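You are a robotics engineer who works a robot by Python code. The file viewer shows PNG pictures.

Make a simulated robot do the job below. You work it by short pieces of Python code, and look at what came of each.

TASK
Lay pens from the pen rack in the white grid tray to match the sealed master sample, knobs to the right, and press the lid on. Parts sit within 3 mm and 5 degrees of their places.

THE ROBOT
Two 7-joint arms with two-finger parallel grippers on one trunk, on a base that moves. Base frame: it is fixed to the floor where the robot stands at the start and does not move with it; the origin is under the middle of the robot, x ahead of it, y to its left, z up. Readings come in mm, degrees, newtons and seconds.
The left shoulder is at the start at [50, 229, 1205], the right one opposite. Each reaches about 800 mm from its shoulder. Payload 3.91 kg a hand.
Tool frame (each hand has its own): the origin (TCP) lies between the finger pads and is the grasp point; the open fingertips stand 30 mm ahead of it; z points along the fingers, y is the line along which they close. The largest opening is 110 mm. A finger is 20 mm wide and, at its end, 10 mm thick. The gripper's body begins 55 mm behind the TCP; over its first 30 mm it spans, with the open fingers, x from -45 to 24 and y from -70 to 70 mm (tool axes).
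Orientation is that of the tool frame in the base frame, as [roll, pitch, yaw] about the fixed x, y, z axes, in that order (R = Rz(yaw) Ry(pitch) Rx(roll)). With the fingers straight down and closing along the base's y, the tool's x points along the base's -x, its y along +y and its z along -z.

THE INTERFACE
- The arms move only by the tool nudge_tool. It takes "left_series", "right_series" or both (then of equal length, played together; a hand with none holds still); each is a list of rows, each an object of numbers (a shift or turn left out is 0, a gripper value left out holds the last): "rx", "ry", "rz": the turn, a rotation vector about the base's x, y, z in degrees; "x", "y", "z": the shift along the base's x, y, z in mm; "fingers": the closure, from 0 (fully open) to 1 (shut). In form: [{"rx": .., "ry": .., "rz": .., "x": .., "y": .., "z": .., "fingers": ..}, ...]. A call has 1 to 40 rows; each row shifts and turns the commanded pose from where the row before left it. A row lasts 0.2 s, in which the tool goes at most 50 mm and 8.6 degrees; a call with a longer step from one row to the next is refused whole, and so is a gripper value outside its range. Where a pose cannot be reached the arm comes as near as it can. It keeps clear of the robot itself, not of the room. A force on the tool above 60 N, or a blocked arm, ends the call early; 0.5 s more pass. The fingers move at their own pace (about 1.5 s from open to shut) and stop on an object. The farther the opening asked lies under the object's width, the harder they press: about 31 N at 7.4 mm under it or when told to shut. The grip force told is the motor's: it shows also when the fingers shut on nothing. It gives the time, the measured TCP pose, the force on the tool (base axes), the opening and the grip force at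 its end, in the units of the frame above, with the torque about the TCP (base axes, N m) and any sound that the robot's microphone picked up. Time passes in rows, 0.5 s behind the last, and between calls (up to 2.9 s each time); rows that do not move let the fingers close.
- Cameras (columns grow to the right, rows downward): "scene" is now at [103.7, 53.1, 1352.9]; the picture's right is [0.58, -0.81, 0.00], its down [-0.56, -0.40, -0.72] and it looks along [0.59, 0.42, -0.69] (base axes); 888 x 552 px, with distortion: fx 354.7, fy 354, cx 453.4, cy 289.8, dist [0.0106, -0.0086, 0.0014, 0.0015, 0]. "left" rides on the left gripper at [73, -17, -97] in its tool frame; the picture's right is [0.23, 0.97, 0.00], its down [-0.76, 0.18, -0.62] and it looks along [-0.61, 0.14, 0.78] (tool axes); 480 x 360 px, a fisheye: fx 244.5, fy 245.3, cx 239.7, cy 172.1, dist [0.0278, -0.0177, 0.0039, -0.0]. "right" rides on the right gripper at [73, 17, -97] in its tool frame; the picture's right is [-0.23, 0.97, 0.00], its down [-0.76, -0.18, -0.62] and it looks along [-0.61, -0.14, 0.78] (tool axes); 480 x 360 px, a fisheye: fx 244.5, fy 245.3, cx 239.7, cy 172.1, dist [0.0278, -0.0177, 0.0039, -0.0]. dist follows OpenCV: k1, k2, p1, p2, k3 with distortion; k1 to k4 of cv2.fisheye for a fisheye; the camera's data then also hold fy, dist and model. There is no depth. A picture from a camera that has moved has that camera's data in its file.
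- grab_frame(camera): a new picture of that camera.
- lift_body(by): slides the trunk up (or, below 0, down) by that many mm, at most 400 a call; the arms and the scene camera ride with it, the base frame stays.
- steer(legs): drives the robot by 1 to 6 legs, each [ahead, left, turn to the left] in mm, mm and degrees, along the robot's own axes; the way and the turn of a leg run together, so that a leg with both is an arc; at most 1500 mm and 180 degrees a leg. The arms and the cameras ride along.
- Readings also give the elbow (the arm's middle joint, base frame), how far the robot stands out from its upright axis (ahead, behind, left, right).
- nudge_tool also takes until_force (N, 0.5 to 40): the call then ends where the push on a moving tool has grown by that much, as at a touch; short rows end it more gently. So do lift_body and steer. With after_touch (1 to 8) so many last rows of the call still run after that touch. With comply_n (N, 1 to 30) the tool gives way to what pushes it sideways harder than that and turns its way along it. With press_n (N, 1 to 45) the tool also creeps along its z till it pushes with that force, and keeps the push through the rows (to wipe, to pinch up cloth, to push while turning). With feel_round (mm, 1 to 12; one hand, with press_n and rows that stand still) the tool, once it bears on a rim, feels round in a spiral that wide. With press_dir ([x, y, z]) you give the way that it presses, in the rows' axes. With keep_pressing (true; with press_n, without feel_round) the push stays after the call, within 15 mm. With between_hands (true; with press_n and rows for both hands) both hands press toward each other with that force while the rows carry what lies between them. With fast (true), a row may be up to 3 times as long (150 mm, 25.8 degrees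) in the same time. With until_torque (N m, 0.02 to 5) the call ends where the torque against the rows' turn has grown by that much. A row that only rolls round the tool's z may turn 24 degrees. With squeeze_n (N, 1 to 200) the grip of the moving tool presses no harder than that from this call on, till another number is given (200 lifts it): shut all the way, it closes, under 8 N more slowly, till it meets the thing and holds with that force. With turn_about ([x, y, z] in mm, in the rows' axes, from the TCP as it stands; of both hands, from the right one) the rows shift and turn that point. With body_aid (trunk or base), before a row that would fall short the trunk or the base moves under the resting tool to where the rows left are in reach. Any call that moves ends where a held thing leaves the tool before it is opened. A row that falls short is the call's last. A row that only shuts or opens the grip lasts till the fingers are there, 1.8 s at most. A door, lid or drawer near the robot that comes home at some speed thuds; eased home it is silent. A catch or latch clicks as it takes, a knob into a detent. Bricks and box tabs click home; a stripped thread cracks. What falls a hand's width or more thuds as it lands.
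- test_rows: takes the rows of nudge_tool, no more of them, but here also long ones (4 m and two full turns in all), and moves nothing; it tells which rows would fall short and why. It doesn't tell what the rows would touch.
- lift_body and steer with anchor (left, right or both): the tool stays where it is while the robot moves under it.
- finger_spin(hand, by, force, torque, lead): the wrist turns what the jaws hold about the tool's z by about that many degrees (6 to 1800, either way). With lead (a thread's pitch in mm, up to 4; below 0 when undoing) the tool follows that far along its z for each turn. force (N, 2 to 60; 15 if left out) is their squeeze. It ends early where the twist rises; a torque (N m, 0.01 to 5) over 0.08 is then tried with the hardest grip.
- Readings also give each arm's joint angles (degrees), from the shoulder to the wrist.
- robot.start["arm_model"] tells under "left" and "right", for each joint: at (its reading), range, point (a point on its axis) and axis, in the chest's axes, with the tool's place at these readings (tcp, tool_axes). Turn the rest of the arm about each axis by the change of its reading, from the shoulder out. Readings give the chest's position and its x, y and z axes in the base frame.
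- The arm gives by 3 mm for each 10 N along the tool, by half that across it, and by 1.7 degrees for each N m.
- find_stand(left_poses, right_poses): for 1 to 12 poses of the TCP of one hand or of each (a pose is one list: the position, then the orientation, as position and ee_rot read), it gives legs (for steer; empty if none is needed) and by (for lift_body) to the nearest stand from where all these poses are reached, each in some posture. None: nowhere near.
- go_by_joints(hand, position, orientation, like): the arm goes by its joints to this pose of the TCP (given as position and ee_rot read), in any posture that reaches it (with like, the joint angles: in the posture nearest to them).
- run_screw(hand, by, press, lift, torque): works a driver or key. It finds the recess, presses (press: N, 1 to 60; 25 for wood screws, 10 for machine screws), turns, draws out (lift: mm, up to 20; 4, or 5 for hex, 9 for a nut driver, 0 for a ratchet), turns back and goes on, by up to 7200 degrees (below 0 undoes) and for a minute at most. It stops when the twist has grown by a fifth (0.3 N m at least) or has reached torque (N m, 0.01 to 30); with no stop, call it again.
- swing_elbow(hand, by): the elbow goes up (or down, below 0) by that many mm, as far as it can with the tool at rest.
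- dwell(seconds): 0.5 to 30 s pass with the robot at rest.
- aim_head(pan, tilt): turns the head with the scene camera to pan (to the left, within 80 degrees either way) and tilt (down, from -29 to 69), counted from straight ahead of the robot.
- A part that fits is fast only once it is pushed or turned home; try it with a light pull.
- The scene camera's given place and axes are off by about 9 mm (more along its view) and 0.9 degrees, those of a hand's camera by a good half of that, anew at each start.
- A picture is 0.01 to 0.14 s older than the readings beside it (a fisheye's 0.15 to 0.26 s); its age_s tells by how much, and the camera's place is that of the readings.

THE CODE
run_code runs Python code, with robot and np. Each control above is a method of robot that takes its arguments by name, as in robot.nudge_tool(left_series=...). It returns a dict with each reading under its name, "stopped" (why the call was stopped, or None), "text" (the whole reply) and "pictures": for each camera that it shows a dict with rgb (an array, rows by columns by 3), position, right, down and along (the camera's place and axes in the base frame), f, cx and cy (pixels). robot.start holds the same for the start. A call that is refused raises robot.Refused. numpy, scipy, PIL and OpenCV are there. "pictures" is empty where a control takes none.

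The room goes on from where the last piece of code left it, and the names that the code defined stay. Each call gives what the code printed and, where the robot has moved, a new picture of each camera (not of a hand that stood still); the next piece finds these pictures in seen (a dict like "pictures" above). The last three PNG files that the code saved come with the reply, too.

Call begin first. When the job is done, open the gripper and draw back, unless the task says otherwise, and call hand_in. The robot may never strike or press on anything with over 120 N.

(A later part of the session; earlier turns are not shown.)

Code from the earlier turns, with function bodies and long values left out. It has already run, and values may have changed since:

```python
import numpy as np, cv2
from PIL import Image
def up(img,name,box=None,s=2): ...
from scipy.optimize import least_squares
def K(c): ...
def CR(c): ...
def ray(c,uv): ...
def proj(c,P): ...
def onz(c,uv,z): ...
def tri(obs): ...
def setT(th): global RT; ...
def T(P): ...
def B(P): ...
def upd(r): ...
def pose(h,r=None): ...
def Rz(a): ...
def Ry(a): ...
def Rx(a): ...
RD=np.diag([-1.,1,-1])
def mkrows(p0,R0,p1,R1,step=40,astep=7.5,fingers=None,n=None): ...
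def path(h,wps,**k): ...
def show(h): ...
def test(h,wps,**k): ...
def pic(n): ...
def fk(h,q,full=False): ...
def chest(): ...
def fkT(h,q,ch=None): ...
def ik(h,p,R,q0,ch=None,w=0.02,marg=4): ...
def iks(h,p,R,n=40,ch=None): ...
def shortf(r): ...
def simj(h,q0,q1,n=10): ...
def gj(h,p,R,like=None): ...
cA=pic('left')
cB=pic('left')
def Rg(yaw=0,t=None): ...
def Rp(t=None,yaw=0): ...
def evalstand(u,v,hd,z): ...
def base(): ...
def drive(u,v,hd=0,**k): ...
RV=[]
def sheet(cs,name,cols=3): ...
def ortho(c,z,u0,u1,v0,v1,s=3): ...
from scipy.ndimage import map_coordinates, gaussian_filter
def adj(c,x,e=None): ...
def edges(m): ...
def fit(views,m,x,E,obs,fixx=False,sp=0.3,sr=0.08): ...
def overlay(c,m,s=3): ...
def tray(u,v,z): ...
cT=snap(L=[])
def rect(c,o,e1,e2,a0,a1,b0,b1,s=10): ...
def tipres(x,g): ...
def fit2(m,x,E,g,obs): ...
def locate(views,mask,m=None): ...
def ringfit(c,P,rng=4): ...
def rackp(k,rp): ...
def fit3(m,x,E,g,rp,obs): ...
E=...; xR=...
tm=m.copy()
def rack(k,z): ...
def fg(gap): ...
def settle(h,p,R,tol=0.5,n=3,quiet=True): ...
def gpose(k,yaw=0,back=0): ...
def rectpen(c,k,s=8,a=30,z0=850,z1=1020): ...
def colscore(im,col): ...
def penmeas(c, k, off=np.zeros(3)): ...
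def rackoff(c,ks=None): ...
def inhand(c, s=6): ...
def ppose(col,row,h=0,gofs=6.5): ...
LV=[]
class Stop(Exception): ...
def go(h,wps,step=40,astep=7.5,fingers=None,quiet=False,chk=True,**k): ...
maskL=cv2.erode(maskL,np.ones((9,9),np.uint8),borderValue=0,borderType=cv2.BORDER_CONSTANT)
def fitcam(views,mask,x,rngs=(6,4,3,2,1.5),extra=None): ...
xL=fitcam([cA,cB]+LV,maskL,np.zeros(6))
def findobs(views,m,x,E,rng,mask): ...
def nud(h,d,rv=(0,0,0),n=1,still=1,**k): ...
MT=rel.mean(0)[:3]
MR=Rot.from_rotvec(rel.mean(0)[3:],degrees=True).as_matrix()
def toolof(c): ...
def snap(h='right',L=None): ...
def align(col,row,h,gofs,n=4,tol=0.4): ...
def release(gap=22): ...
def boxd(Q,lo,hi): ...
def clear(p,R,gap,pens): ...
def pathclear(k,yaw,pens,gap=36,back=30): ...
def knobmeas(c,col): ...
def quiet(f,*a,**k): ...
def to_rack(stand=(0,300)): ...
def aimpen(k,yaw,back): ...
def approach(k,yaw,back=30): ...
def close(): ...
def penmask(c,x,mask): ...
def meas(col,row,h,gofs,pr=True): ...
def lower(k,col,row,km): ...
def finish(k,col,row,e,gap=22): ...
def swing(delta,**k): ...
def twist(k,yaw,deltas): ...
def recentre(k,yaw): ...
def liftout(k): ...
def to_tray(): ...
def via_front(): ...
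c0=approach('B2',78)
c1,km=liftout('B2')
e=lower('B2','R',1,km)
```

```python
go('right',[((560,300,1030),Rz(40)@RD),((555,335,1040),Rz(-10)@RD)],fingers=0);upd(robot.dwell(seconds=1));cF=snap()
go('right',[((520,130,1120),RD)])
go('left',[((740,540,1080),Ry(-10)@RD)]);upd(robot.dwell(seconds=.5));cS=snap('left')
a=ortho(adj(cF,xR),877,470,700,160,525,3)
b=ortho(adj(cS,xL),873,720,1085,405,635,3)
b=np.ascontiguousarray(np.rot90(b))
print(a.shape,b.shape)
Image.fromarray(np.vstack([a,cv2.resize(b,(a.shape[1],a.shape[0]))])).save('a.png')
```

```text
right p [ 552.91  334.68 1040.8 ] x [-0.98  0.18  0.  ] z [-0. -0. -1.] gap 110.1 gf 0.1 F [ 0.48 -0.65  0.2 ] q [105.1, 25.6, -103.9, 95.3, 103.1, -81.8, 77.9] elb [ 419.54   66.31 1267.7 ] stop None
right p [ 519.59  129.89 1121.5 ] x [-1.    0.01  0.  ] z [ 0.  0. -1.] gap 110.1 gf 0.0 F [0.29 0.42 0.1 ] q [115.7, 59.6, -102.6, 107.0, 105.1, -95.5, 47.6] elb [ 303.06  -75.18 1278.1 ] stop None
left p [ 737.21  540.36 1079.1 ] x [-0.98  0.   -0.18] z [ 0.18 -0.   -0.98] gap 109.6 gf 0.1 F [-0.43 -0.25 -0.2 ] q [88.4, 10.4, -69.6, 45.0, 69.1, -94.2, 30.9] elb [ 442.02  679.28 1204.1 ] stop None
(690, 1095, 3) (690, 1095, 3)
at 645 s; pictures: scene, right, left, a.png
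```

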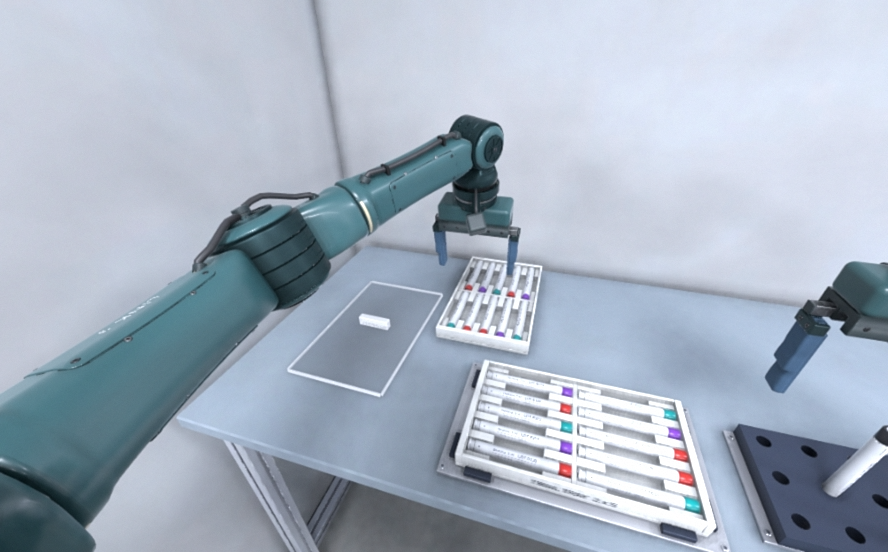

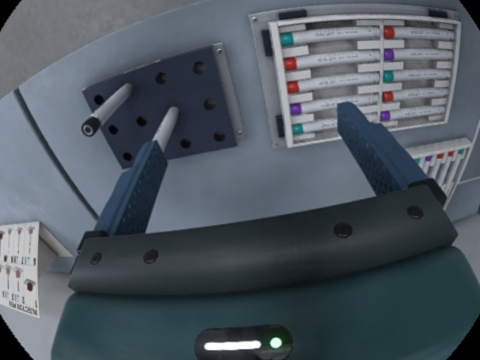

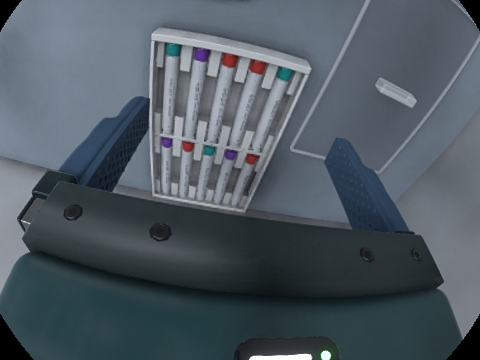

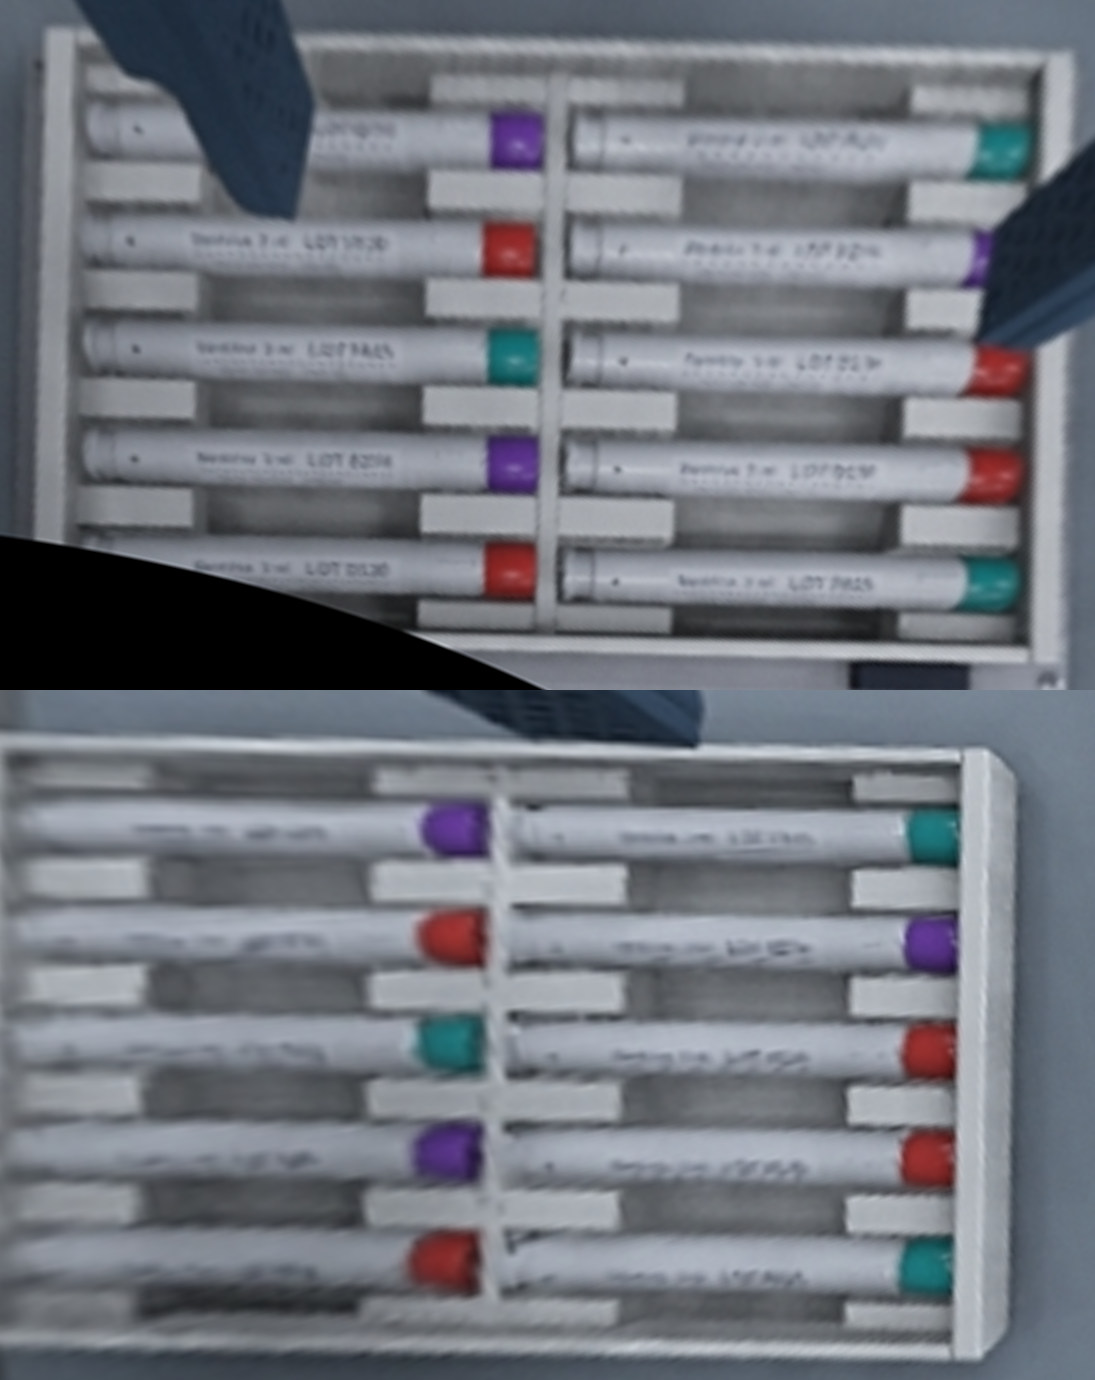

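```python
Mir=np.diag([1,-1,1.]);MTL=Mir@MT;MRL=Mir@MR@np.diag([-1,1,1.])
def toolofL(c):
    Rc=RT.T@CR(c);U,_,Vt=np.linalg.svd(Rc);R=U@Vt@MRL.T;return T(c['position'])-R@MTL,R
print(toolofL(cS),cS['tool'])
def snap(h='right',L=None):
    r=robot.grab_frame(camera=h);c=dict(r['pictures'][h]);c['tool']=toolof(c) if h=='right' else toolofL(c);c['base']=base()
    if L is not None: L.append(c)
    return c
LT=[];LL=[]
for p,R,L in [((560,350,1040),Rz(10)@RD,LT),((575,330,1000),Rz(80)@RD,LT),((560,380,990),Rz(-70)@RD,LT),((600,740,1040),Rz(10)@RD,LL),((690,740,1030),Rz(10)@RD,LL),((700,720,990),Rz(80)@RD,LL),((700,750,990),Rz(-70)@RD,LL)]:
    go('left',[(None,Rz(5)@RD),(p,R)] if p[1] in(380,750) else [(p,R)]);upd(robot.dwell(seconds=.7));snap('left',L)
sheet(LT+LL,'a.png',3)
```

```text
(array([ 737.22,  539.43, 1078.29]), array([[-0.98,  0.  ,  0.18],
       [ 0.  ,  1.  ,  0.  ],
       [-0.18,  0.  , -0.98]])) (array([ 737.28,  540.76, 1079.  ]), array([[-0.98,  0.  ,  0.18],
       [ 0.  ,  1.  , -0.  ],
       [-0.18, -0.  , -0.98]]))
left p [ 561.56  348.81 1038.8 ] x [-0.98 -0.17  0.  ] z [-0.    0.01 -1.  ] gap 109.6 gf 0.0 F [0.3 0.2 0.2] q [82.5, -0.3, -75.5, 73.0, 78.3, -101.8, 80.6] elb [ 446.29  619.63 1174.6 ] stop None
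left p [ 576.37  329.94 1002.1 ] x [-0.17 -0.99 -0.  ] z [-0.  0. -1.] gap 109.6 gf 0.1 F [ 0.26 -0.66 -0.4 ] q [76.0, -5.5, -71.7, 65.0, 68.8, -101.3, 145.7] elb [ 434.27  590.73 1139.3 ] stop None
left p [558.39 382.14 989.2 ] x [-0.34  0.94 -0.  ] z [-0. -0. -1.] gap 109.6 gf 0.1 F [-0.24  0.21  0.2 ] q [79.5, 6.8, -80.8, 79.6, 78.3, -95.6, 0.9] elb [ 441.55  657.13 1153.9 ] stop None
left p [ 600.04  735.98 1038.2 ] x [-0.98 -0.18 -0.  ] z [ 0. -0. -1.] gap 109.6 gf 0.1 F [0.26 0.1  0.  ] q [80.2, 52.2, -71.3, 85.4, 83.1, -100.4, 41.0] elb [ 337.58  870.16 1178.4 ] stop None
left p [ 692.25  743.42 1031.5 ] x [-0.99 -0.17  0.01] z [-0. -0. -1.] gap 109.6 gf 0.0 F [-0.71  0.63  0.  ] q [84.1, 34.8, -72.4, 51.9, 77.6, -98.2, 24.9] elb [ 400.01  800.6  1185.9 ] stop None
left p [696.   718.68 990.1 ] x [-0.17 -0.99  0.  ] z [ 0. -0. -1.] gap 109.6 gf 0.0 F [ 0.82  0.63 -0.4 ] q [78.6, 31.8, -70.3, 51.6, 73.9, -94.4, 97.1] elb [ 402.84  788.03 1164.  ] stop None
left p [701.54 750.73 990.2 ] x [-0.34  0.94  0.  ] z [ 0.  0. -1.] gap 109.6 gf 0.1 F [ 0.38 -0.38 -0.8 ] q [80.2, 32.7, -74.4, 46.1, 77.0, -91.6, -58.8] elb [ 405.43  791.48 1175.4 ] stop None
at 669 s; pictures: scene, left, a.png
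```

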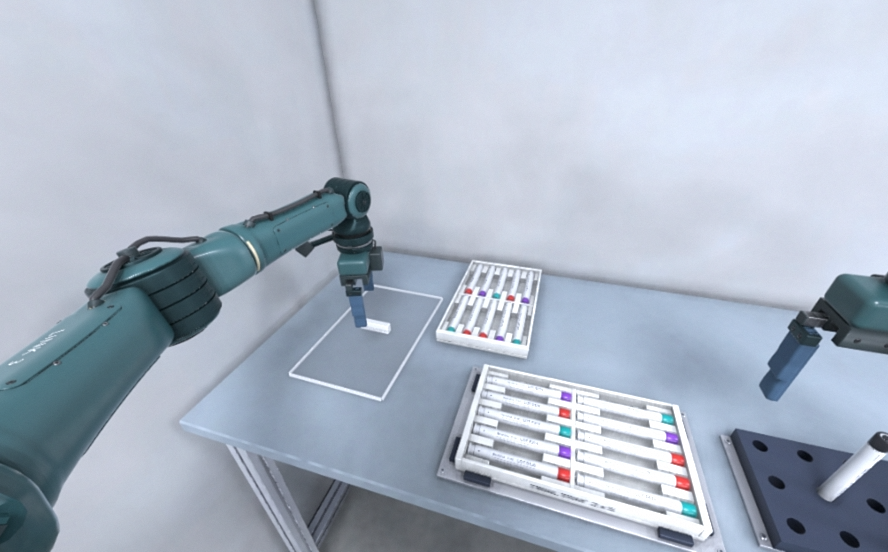

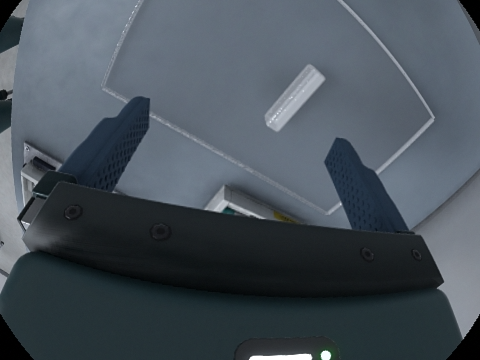

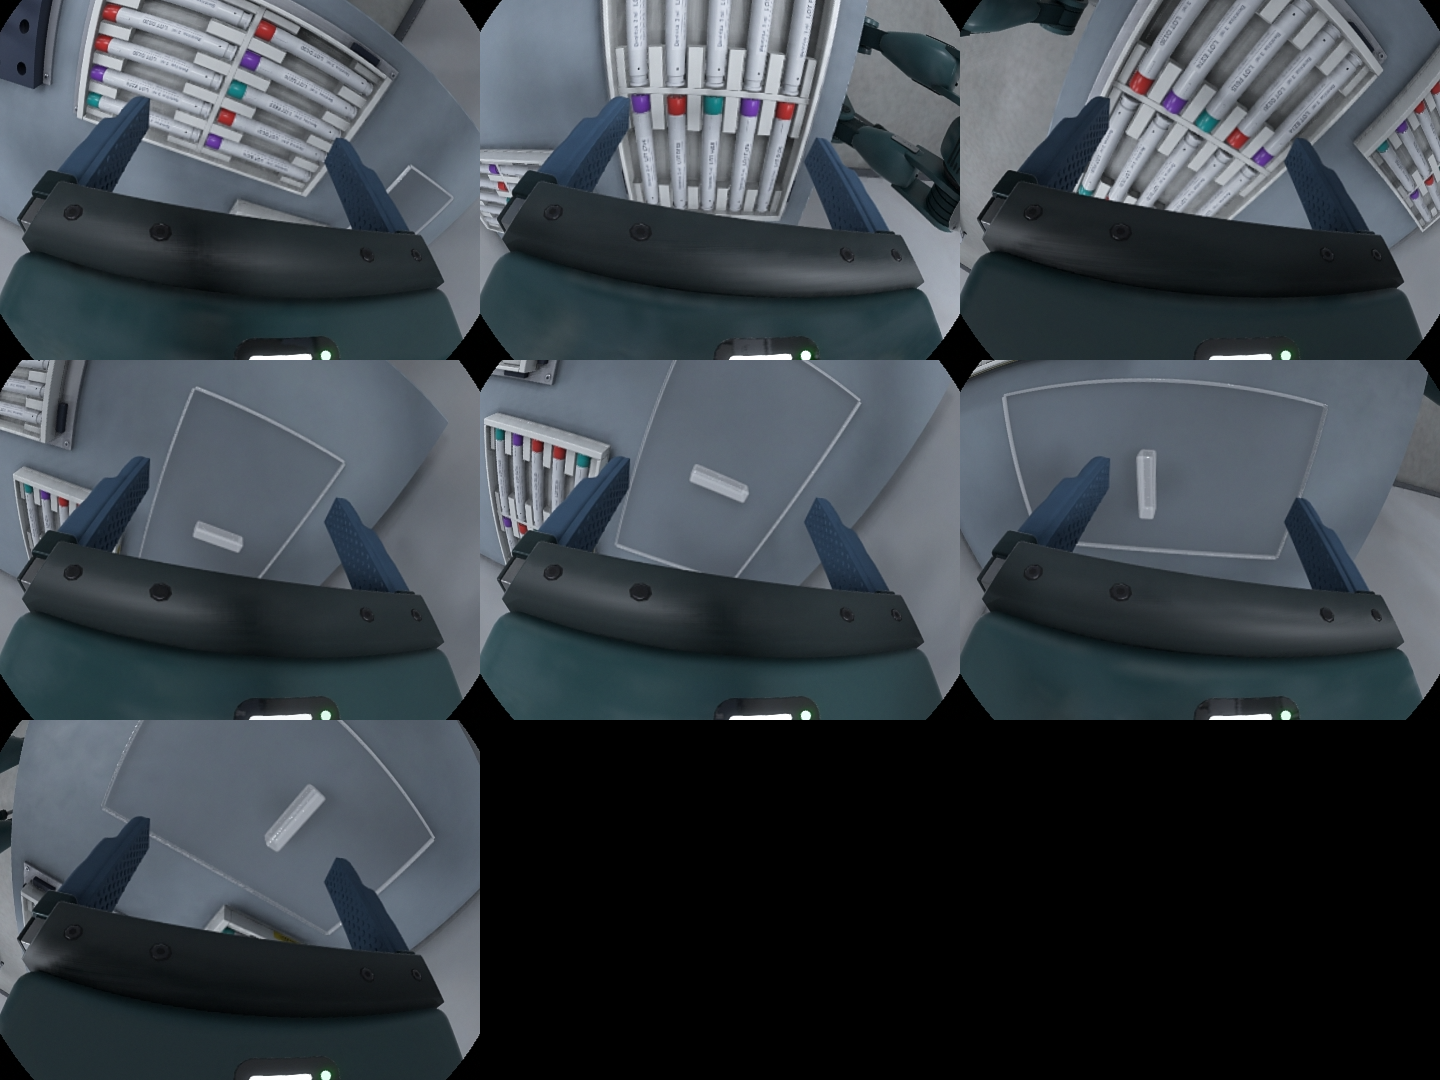

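```python
s=least_squares(lambda g:tipres(xR,g),np.zeros(3));gR=s.x;print('tip geom',gR,s.fun)
tipL=[(1,-1,(149.4,97.9)),(-1,-1,(148.4,127.1)),(1,1,(334.6,137.9)),(-1,1,(324.6,161.4))]
def tipresL(x):
    c=LT[0];p,R=c['tool'];return np.concatenate([proj(adj(c,x),B(p+R@np.array([sx*(10+gR[0]),sy*(54.8+gR[1]),30+gR[2]])))-uv for sx,sy,uv in tipL])
s=least_squares(lambda x:np.r_[tipresL(x),x/[4,4,4,.5,.5,.5]],np.zeros(6));print('tips only',s.x,s.fun[:8])
viewsL=[LV0 for LV0 in(cA,cB)]+LV+LT;EL=np.zeros((len(viewsL),6));xL=s.x.copy();P=edges(tm)[0]
for rng in(5,4,3,2,1.5):
    ob=[]
    for i,c in enumerate(viewsL):
        mk=penmask(adj(c,np.zeros(6),EL[i]),xL,maskL) if i>=4 else maskL
        o=findobs([c],tm,xL,EL[i:],rng,mk)
        if len(o): o[:,0]=i;ob.append(o)
    obs=np.vstack(ob);I=obs[:,0].astype(int);J=obs[:,1].astype(int)
    def f(z):
        E_=z[6:].reshape(-1,6);res=np.zeros(len(obs))
        for i in range(len(viewsL)):
            s=I==i
            if s.any(): res[s]=((proj(adj(viewsL[i],z[:6],E_[i]),P[J[s]])-obs[s,2:4])*obs[s,4:6]).sum(1)
        return np.r_[np.sign(res)*np.sqrt(np.log1p((res/.5)**2)),z[:6]/[4,4,4,.5,.5,.5],(E_/[.7,.7,.7,.1,.1,.1]).ravel(),tipresL(z[:6])/.7]
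    s=least_squares(f,np.r_[xL,EL.ravel()]);xL=s.x[:6];EL=s.x[6:].reshape(-1,6)
print(xL,np.bincount(I),np.median(abs(s.fun[:len(obs)]))*.5,tipresL(xL));print(EL)
sheet([ortho(adj(c,xL),860,550,920,630,880,1.8) for c in LL],'a.png',4)
def trayortho(c,z,u0,u1,v0,v1,s):
    im=rect(c,tray(0,0,z),-Rz(tm[2])[:,1],Rz(tm[2])[:,0],-v1,-v0,u0,u1,s)
    for u in range(int(np.ceil(u0/5)*5),int(u1),5): y=int((u1-u)*s);cv2.line(im,(0,y),(12,y),(255,0,0),1);cv2.putText(im,str(u),(14,y+4),0,.35,(255,0,0))
    for v in range(int(np.ceil(v0/5)*5),int(v1),5): x=int((v1-v)*s);cv2.line(im,(x,0),(x,12),(255,0,0),1);cv2.putText(im,str(v),(x-12,24),0,.35,(255,0,0))
    return im
sheet([trayortho(adj(RV[5],xR,E[5]),886,65,110,-180,-135,10),trayortho(adj(cT,xR,E[9]),886,65,110,-180,-135,10),trayortho(adj(RV[7],xR,E[7]),886,65,110,-180,-135,10),trayortho(adj(cB,xL,EL[1]),886,65,110,135,180,10),trayortho(adj(cA,xL,EL[0]),886,-110,-65,135,180,10),trayortho(adj(RV[0],xR,E[0]),886,-110,-65,135,180,10)],'b.png',3)
```

```text
tip geom [-0.85  1.23 -1.44] [-1.25 -0.17 -0.71  0.26 -0.91  0.35 -0.51 -0.38 -0.42  0.04 -0.56  0.45]
tips only [-2.    3.81  5.33 -0.11 -0.1  -0.01] [ 0.14  0.63  0.   -0.42  0.74  0.03 -0.99 -0.13]
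[-2.56  4.31  5.17 -0.01  0.03  0.26] [72 27 16 27  9 39 33 22] 0.16289962303183605 [ 0.33  0.6   0.21 -0.41  0.69 -0.75 -0.93 -0.88]
[[ 2.17  0.92  2.03  0.09 -0.27 -0.09]
 [-0.23  0.13 -0.33  0.04  0.03  0.01]
 [ 0.52  0.49  0.48  0.01 -0.07  0.06]
 [ 0.4  -0.79 -0.31 -0.03  0.03 -0.08]
 [-0.15  0.38 -0.18  0.04  0.02  0.03]
 [ 0.09 -0.21  0.92 -0.02  0.   -0.05]
 [ 0.51 -0.22 -0.39 -0.04 -0.06  0.07]
 [ 0.23  1.   -0.27  0.13 -0.02 -0.01]]
at 669 s; pictures: a.png, b.png
```

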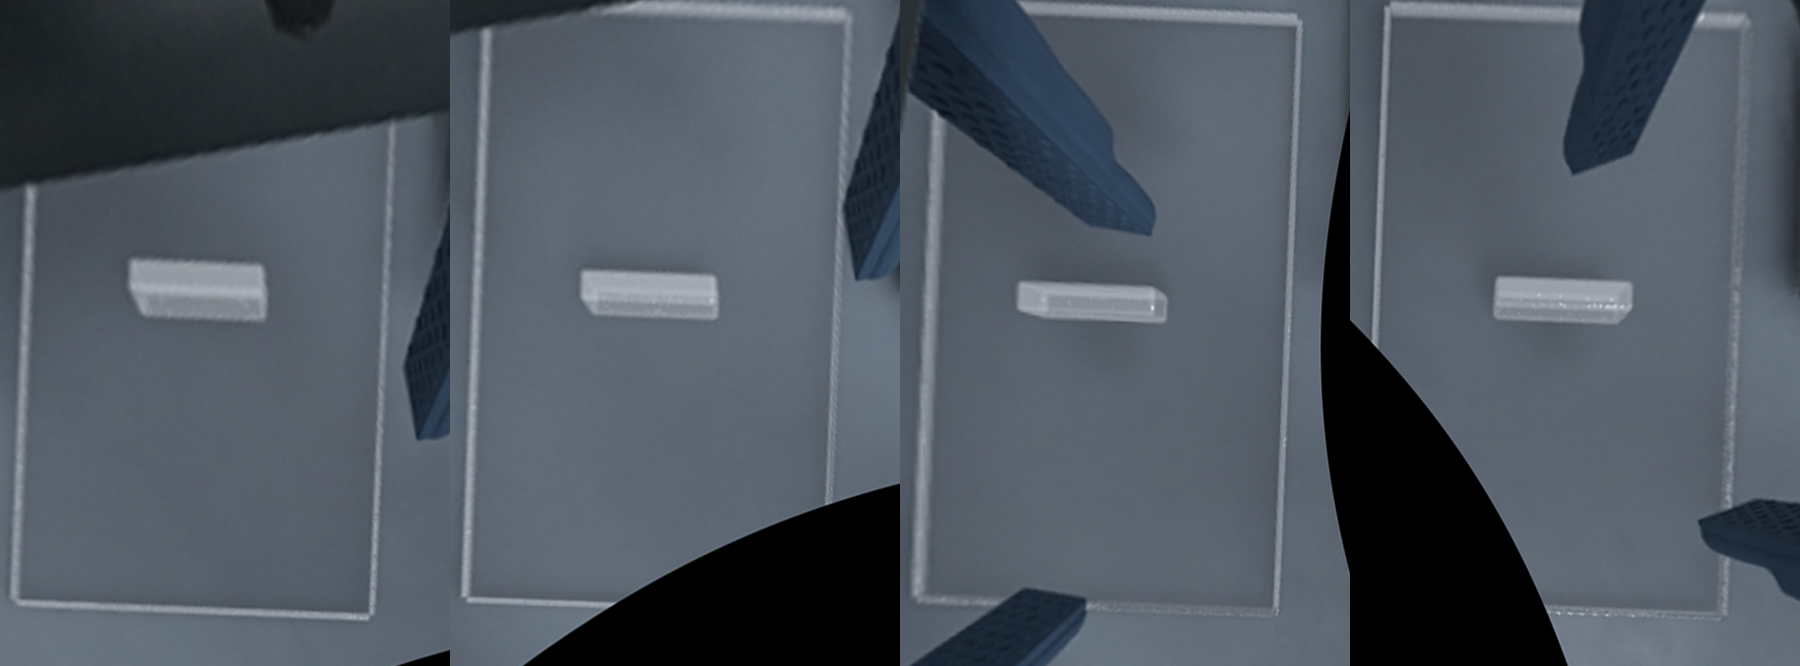

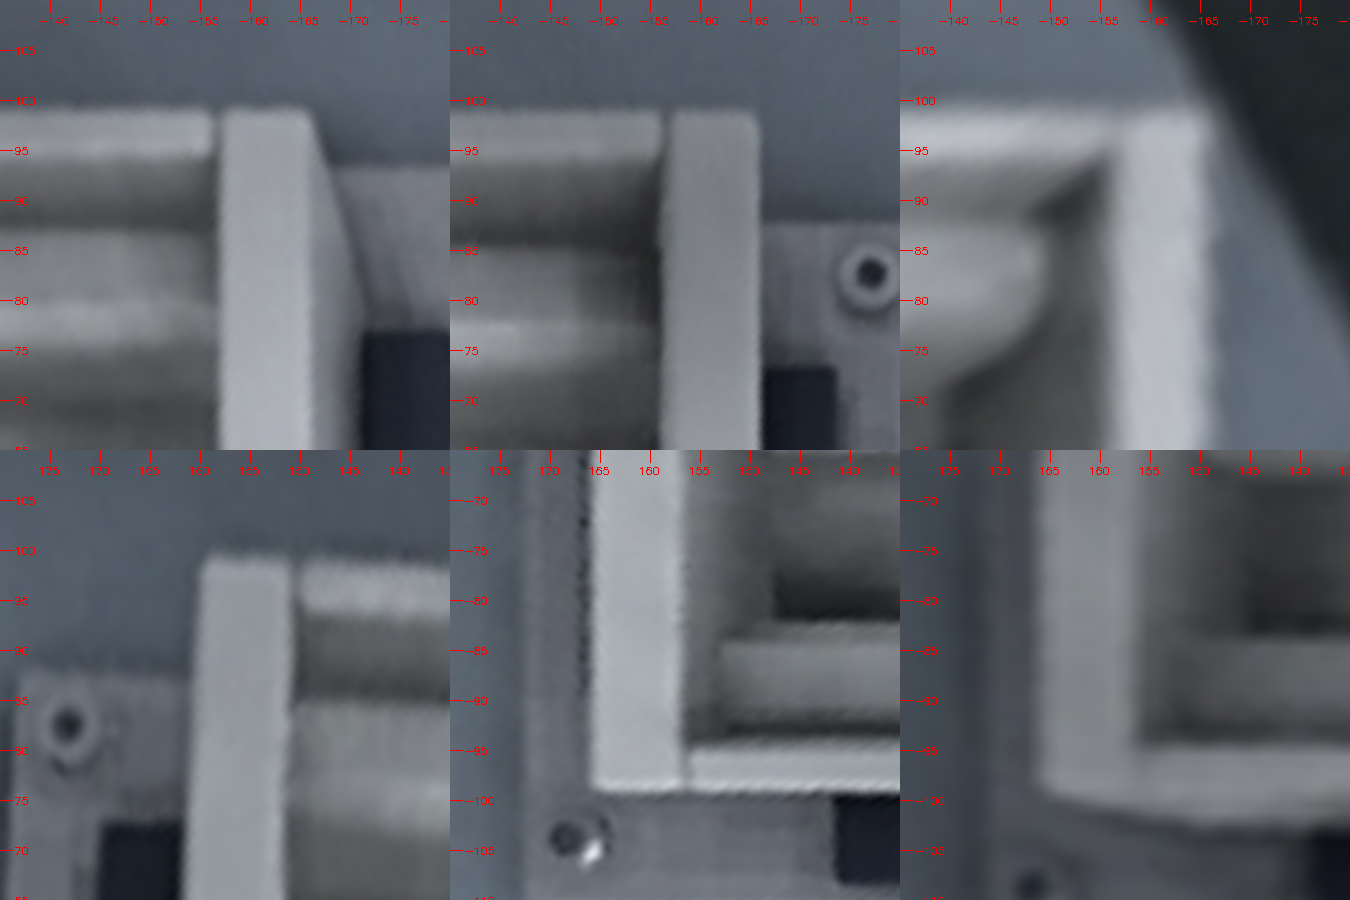

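```python
for p,R in [((700,640,950),Rz(-80)@Ry(-15)@RD),((580,800,940),Rz(0)@Ry(-10)@RD),((690,745,940),Rz(0)@Ry(-10)@RD)]:
    go('left',[((p[0],p[1],985),R),(p,R)]);upd(robot.dwell(seconds=.7));snap('left',LL)
up(LL[-3]['rgb'],'a.png',(0,0,480,230),3);up(LL[-2]['rgb'],'b.png',(0,0,480,230),3);up(LL[-1]['rgb'],'c.png',(120,40,360,200),5)
```

```text
left p [699.94 639.22 952.2 ] x [-0.16  0.95 -0.26] z [ 0.04 -0.25 -0.97] gap 109.6 gf 0.0 F [-0.97 -0.23  0.3 ] q [72.3, 29.2, -66.8, 53.7, 82.2, -84.6, -60.3] elb [ 405.64  777.43 1131.3 ] stop None
left p [578.79 798.97 936.9 ] x [-0.98  0.   -0.18] z [ 0.18  0.01 -0.98] gap 109.6 gf 0.1 F [-0.69 -0.57 -0.4 ] q [61.3, 64.9, -67.0, 93.6, 73.3, -78.3, 26.6] elb [ 268.16  909.4  1139.9 ] stop None
left p [692.21 745.08 941.9 ] x [-0.98  0.   -0.17] z [ 0.17  0.   -0.98] gap 109.6 gf 0.1 F [0.36 0.83 0.7 ] q [69.3, 40.5, -67.4, 63.9, 68.7, -81.5, 19.7] elb [ 368.7   826.64 1129.4 ] stop None
at 677 s; pictures: scene, left, a.png, b.png, c.png
```

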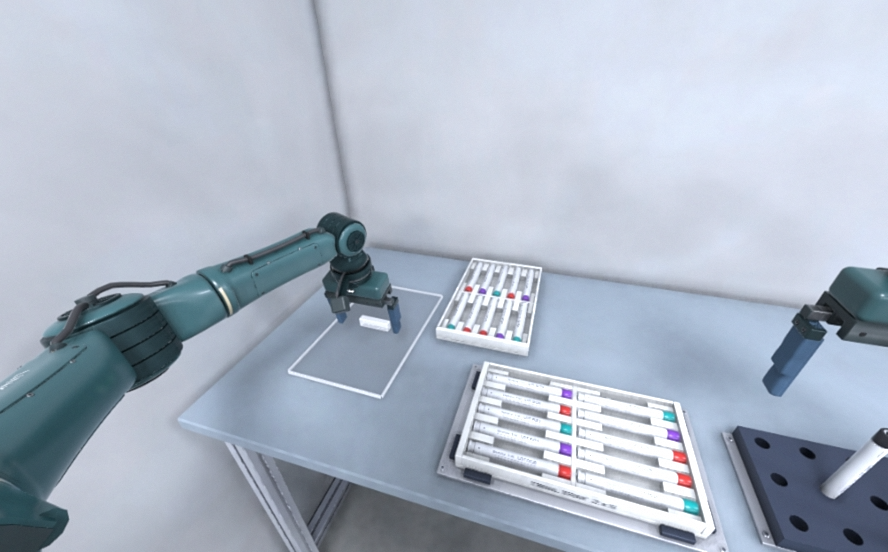

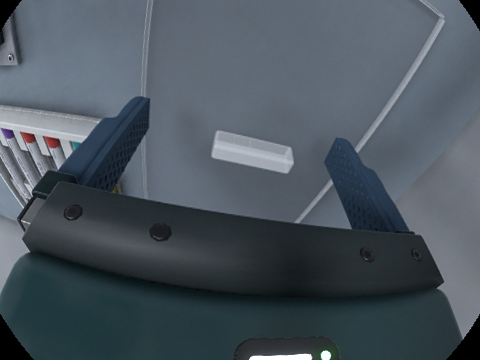

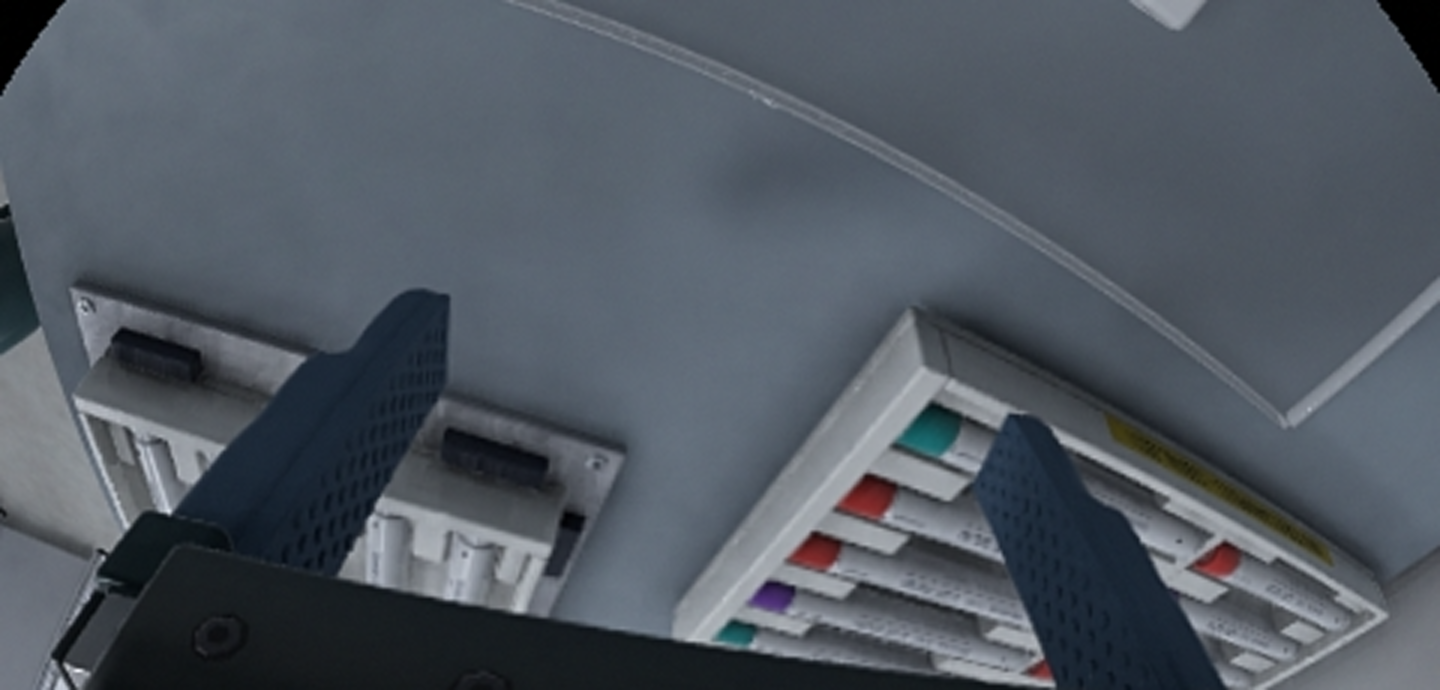

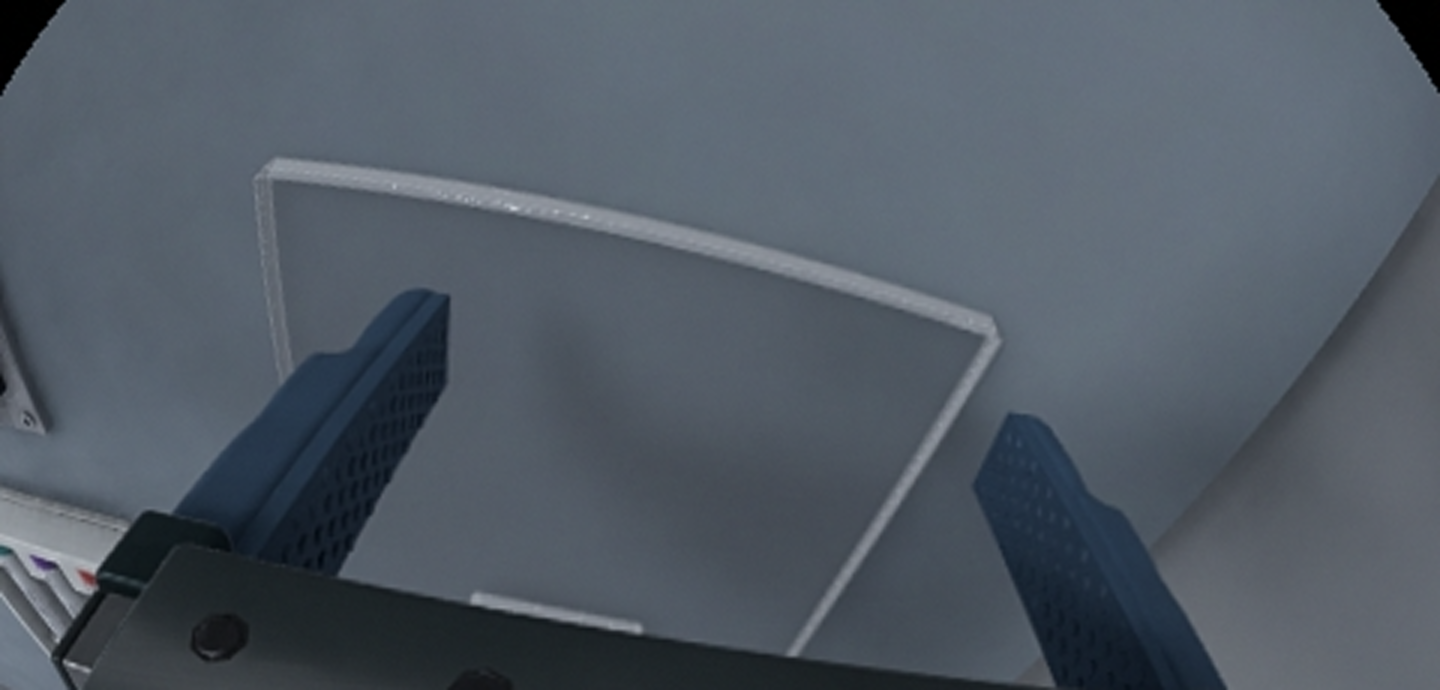

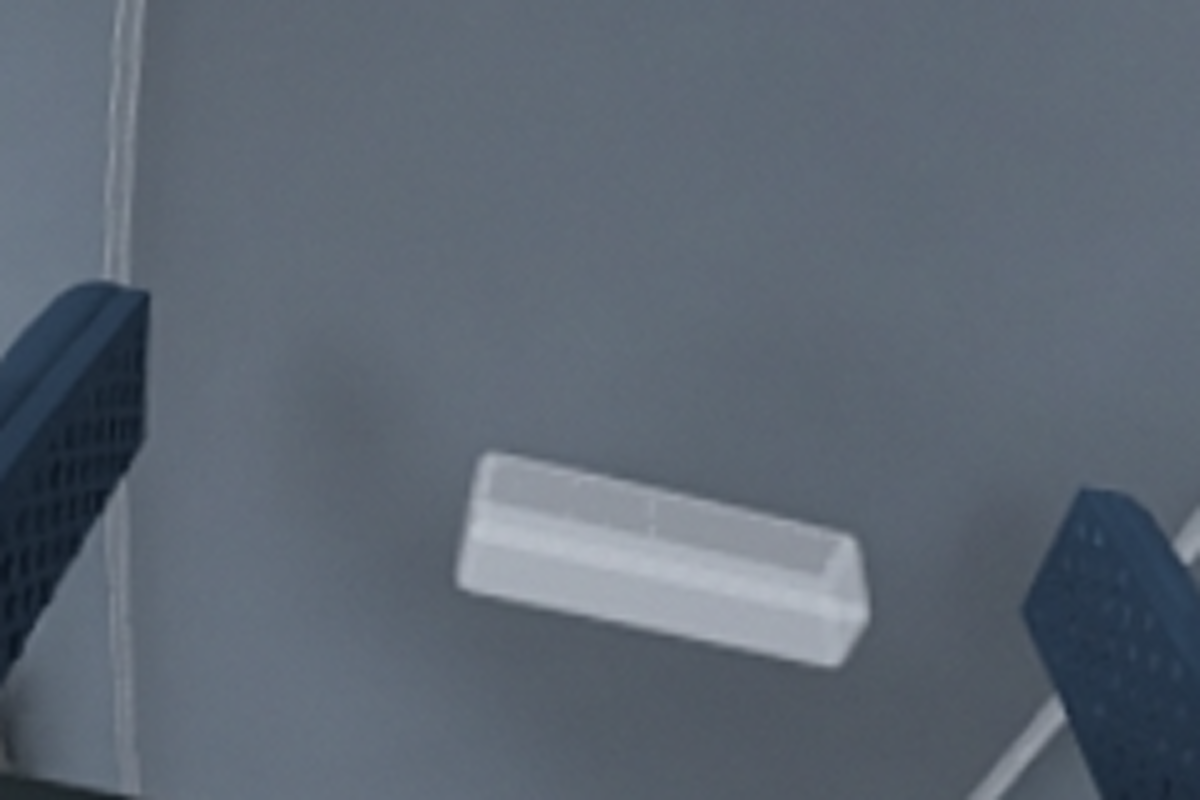

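```python
# lid params: cu,cv,yaw,L(half, local y),W(half, local x),t,z0,h, handle half len (x), half width (y), height over z0
ln=['cu','cv','yaw','L','W','t','z0','h','hl','hw','hh']
l0=np.array([748,757,-92,168,101,2.5,855,8,33,7,30.])
def lidsecs(l):
    L,W,t,h,hl,hw,hh=l[[3,4,5,7,8,9,10]];S=[];Tn=[]
    for s in(-1,1):
        for y in np.linspace(-150,150,21): S.append([(s*W,y,0),(s*W,y,h),(s*(W-t),y,0),(s*(W-t),y,h)]);Tn.append((0,1,0))
        for x in np.linspace(-85,85,13): S.append([(x,s*L,0),(x,s*L,h),(x,s*(L-t),0),(x,s*(L-t),h)]);Tn.append((1,0,0))
    for x in(-15,-5,5,15): S.append([(x,hw,h),(x,hw,hh),(x,-hw,h),(x,-hw,hh)]);Tn.append((1,0,0))
    for y in(-2,2): S.append([(hl,y,h),(hl,y,hh),(-hl,y,h),(-hl,y,hh)]);Tn.append((0,1,0))
    return np.array(S,float),np.array(Tn,float)
def lidworld(l):
    S,Tn=lidsecs(l);R=Rz(l[2]);return B(S@R.T+[l[0],l[1],l[6]]),B(Tn@R.T)
def lidobs(c,S,Tn,mask,rng,thr=3):
    g=gaussian_filter(c['rgb'].astype(float)[...,0],0.5);out=[]
    for j in range(len(S)):
        uv=proj(c,S[j]);t=proj(c,S[j]+Tn[j])-uv;t/=np.linalg.norm(t,axis=1)[:,None]
        n0=np.array([t[0,1],-t[0,0]]);d=uv@n0
        for sg,k in((1,d.argmax()),(-1,d.argmin())):
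            n=np.array([t[k,1],-t[k,0]])*sg;a,b=np.round(uv[k]).astype(int)
            if not(0<=a<480 and 0<=b<360) or not mask[b,a]: continue
            s=np.arange(-rng,rng+.01,.1)
            pr=np.mean([map_coordinates(g,(uv[k]+t[k]*q+s[:,None]*n)[:,::-1].T,order=3,prefilter=False) for q in(-2,-1,0,1,2)],0)
            gr=-np.gradient(pr,.1);q=gr.argmax()
            if gr[q]>thr and 0<q<len(s)-1: out.append((j,k,*(uv[k]+s[q]*n),*n))
    return np.array(out).reshape(-1,6)
viewsL=LV+LT+[LL[0],LL[4]];nT=len(viewsL)
allv=viewsL+LL[1:4]+LL[5:];isl=[nT-2,nT-1]+list(range(nT,len(allv)))
EA=np.zeros((len(allv),6));l=l0.copy();P=edges(tm)[0]
for rng in(6,4,3,2,1.5,1.5):
    ob=[];ol=[]
    for i,c in enumerate(allv):
        if i<nT:
            mk=penmask(adj(c,np.zeros(6),EA[i]),xL,maskL) if i>=len(LV) else maskL
            o=findobs([c],tm,xL,EA[i:],min(rng,2.5),mk)
            if len(o): o[:,0]=i;ob.append(o)
        if i in isl:
            o=lidobs(adj(c,xL,EA[i]),*lidworld(l),maskL,rng);ol.append(np.c_[np.full(len(o),i),o])
    obs=np.vstack(ob);ol=np.vstack(ol);I=obs[:,0].astype(int);J=obs[:,1].astype(int);Il,Jl,Kl=ol[:,:3].astype(int).T
    def f(z):
        l_=z[6:17];E_=z[17:].reshape(-1,6);res=np.zeros(len(obs));rl=np.zeros(len(ol));S=lidworld(l_)[0]
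        for i in range(len(allv)):
            c=adj(allv[i],z[:6],E_[i]);s=I==i
            if s.any(): res[s]=((proj(c,P[J[s]])-obs[s,2:4])*obs[s,4:6]).sum(1)
            s=Il==i
            if s.any(): rl[s]=((proj(c,S[Jl[s],Kl[s]])-ol[s,3:5])*ol[s,5:7]).sum(1)
        res=np.r_[res,rl]
        return np.r_[np.sign(res)*np.sqrt(np.log1p((res/.5)**2)),z[:6]/[4,4,4,.5,.5,.5],(E_/[.6,.6,.6,.08,.08,.08]).ravel(),tipresL(z[:6])/.7,(l_-l0)/10]
    s=least_squares(f,np.r_[xL,l,EA.ravel()],max_nfev=12);xL=s.x[:6];l=s.x[6:17];EA=s.x[17:].reshape(-1,6)
    print(len(obs),len(ol),round(np.median(abs(s.fun[len(obs):len(obs)+len(ol)]))*.5,2),dict(zip(ln,np.round(l,2).tolist())),xL)
print(EA)
def lidover(c,S,s=3):
    im=cv2.resize(c['rgb'],None,fx=s,fy=s,interpolation=cv2.INTER_CUBIC)
    for k,colr in enumerate([(255,0,0),(0,255,0),(255,0,255),(0,255,255)]):
        for q in proj(c,S[:,k]):
            if abs(q).max()<2000: cv2.circle(im,tuple(np.round((q+.5)*s-.5).astype(int).tolist()),1,colr,-1)
    return im
Image.fromarray(lidover(adj(allv[-1],xL,EA[-1]),lidworld(l)[0])[:700]).save('a.png')
Image.fromarray(lidover(adj(allv[nT+1],xL,EA[nT+1]),lidworld(l)[0])[:700]).save('b.png')
```

```text
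179 313 0.16 {'cu': 748.96, 'cv': 764.88, 'yaw': -92.12, 'L': 169.6, 'W': 102.77, 't': 2.93, 'z0': 854.07, 'h': 4.88, 'hl': 34.13, 'hw': 6.59, 'hh': 27.39} [-2.71  4.49  4.93  0.12  0.13  0.28]
185 541 0.16 {'cu': 749.28, 'cv': 765.87, 'yaw': -92.28, 'L': 169.69, 'W': 102.61, 't': 2.92, 'z0': 853.8, 'h': 4.5, 'hl': 34.38, 'hw': 6.69, 'hh': 26.93} [-2.7   4.75  5.25  0.18  0.12  0.28]
183 551 0.18 {'cu': 749.31, 'cv': 765.87, 'yaw': -92.27, 'L': 169.7, 'W': 102.62, 't': 2.93, 'z0': 853.8, 'h': 4.47, 'hl': 34.38, 'hw': 6.69, 'hh': 26.9} [-2.69  4.73  5.23  0.18  0.12  0.28]
184 550 0.18 {'cu': 749.28, 'cv': 765.87, 'yaw': -92.28, 'L': 169.67, 'W': 102.61, 't': 2.94, 'z0': 853.82, 'h': 4.47, 'hl': 34.37, 'hw': 6.69, 'hh': 26.95} [-2.67  4.73  5.26  0.18  0.12  0.28]
183 546 0.16 {'cu': 749.4, 'cv': 765.87, 'yaw': -92.28, 'L': 169.73, 'W': 102.64, 't': 2.94, 'z0': 853.76, 'h': 4.49, 'hl': 34.42, 'hw': 6.7, 'hh': 26.84} [-2.68  4.73  5.23  0.18  0.12  0.28]
184 545 0.13 {'cu': 749.43, 'cv': 765.89, 'yaw': -92.28, 'L': 169.74, 'W': 102.66, 't': 2.94, 'z0': 853.72, 'h': 4.49, 'hl': 34.44, 'hw': 6.71, 'hh': 26.78} [-2.68  4.71  5.23  0.17  0.12  0.28]
[[ 0.66  0.46  0.73  0.01 -0.09  0.05]
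 [ 0.55 -0.84 -0.12 -0.02 -0.   -0.08]
 [-0.34  0.32 -0.12  0.06  0.05  0.01]
 [ 0.45 -0.14  0.95 -0.   -0.05 -0.05]
 [ 0.5   0.03 -0.24  0.   -0.05  0.03]
 [ 0.38  0.74 -0.24  0.08 -0.03 -0.  ]
 [ 0.26 -0.95  0.75 -0.1  -0.05  0.02]
 [ 0.71  0.57  0.46  0.05 -0.09  0.01]
 [-0.53 -0.27 -0.53 -0.05  0.02 -0.01]
 [-0.04  0.08  0.48  0.05 -0.04 -0.  ]
 [ 0.48 -0.11 -0.27  0.05 -0.07 -0.01]
 [ 0.46  0.18  0.06  0.01 -0.03  0.  ]
 [-0.36  0.61 -0.48  0.02  0.04  0.06]]
at 677 s; pictures: a.png, b.png
```

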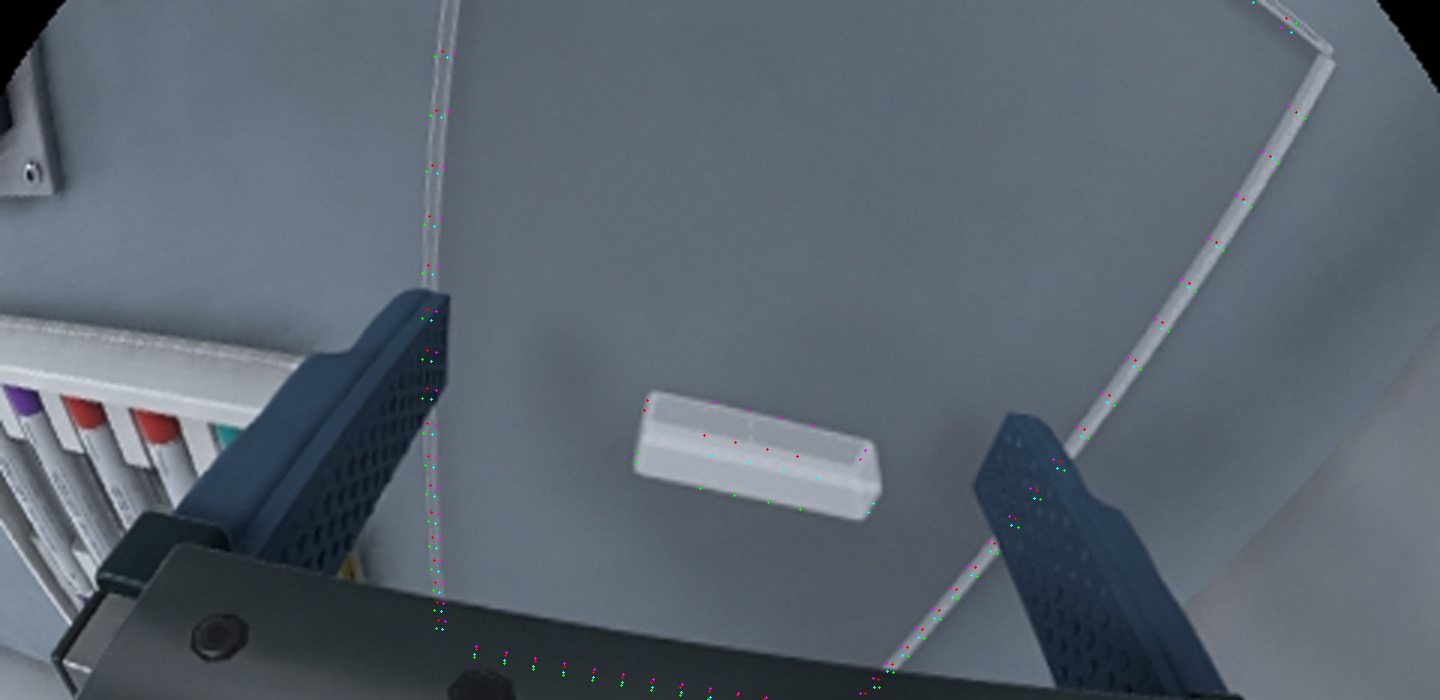

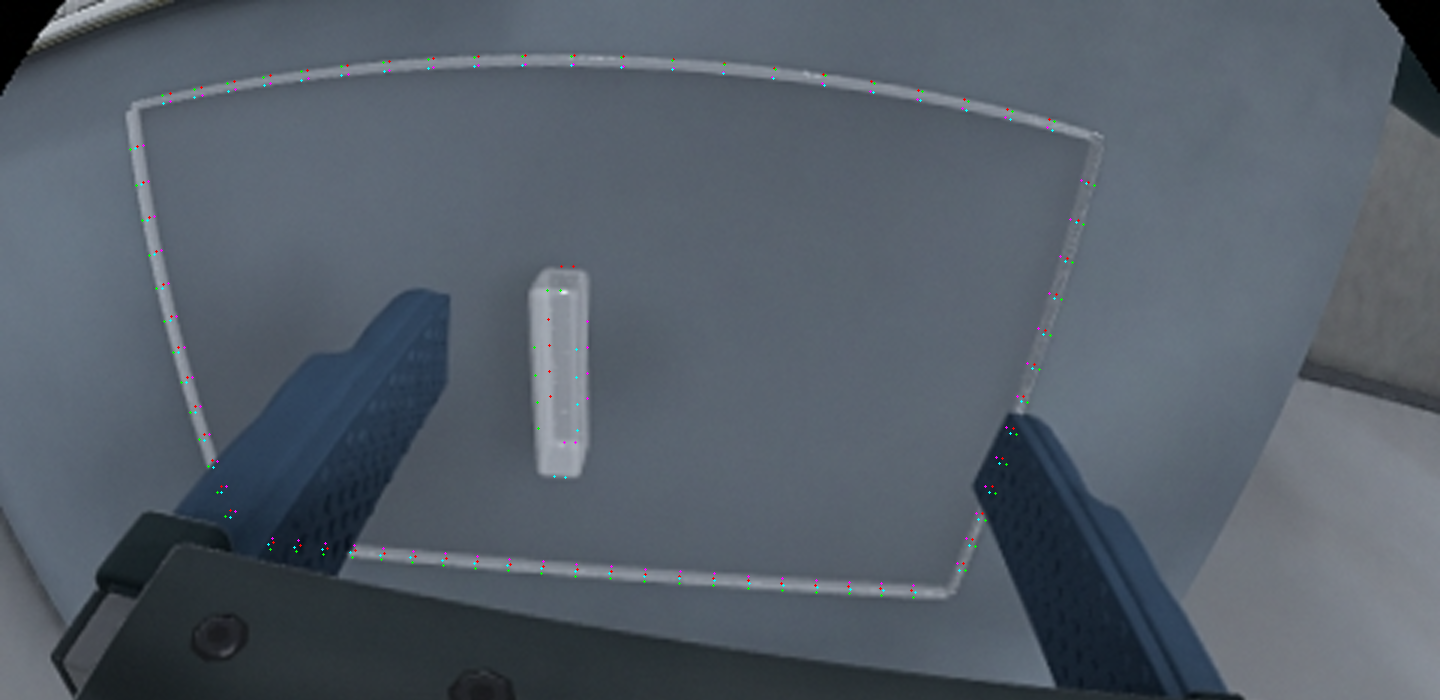

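```python
lm=l.copy()
go('left',[((640,720,1000),RD)])
drive(150,430)
RL=Rz(lm[2]+180)@RD
go('left',[((lm[0],lm[1],960),RL)]);upd(robot.dwell(seconds=.7))
def locl(c,l,mask,rngs=(4,2.5,1.5),dof=4,pr=True):
    cc=adj(c,xL);l=l.copy()
    for rng in rngs:
        o=lidobs(cc,*lidworld(l),mask,rng);Jl,Kl=o[:,:2].astype(int).T;lb=l.copy()
        def mk(z):
            q=lb.copy();q[:3]+=z[:3];q[6]+=z[3];return q
        def f(z):
            r_=((proj(cc,lidworld(mk(z))[0][Jl,Kl])-o[:,2:4])*o[:,4:6]).sum(1);return np.sign(r_)*np.sqrt(np.log1p((r_/.5)**2))
        s=least_squares(f,np.zeros(4));l=mk(s.x)
    if pr: print('lid',l[[0,1,2,6]],len(o),round(np.median(abs(s.fun))*.5,2))
    return l
c=snap('left');l1=locl(c,lm,maskL);print(c['tool'][0])
Image.fromarray(lidover(adj(c,xL),lidworld(l1)[0])[:700]).save('a.png')
```

```text
left p [640.08 719.98 996.3 ] x [-1.   -0.01 -0.  ] z [ 0. -0. -1.] gap 109.6 gf 0.1 F [0.27 0.87 0.1 ] q [74.5, 43.6, -68.0, 74.7, 76.2, -97.5, 28.0] elb [ 366.61  840.64 1152.1 ] stop None
base [151.56 427.31   0.  ] None
left p [750.06 766.27 957.8 ] x [-0.03 -1.    0.  ] z [-0.01 -0.   -1.  ] gap 109.6 gf 0.1 F [ 0.4  -1.59 -0.1 ] q [72.1, 34.6, -62.8, 52.3, 68.3, -94.1, 101.4] elb [ 453.21  819.12 1136.4 ] stop None
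lid [748.99 766.42 -92.34 853.41] 83 0.18
[749.22 767.21 958.27]
at 683 s; pictures: scene, right, left, a.png
```

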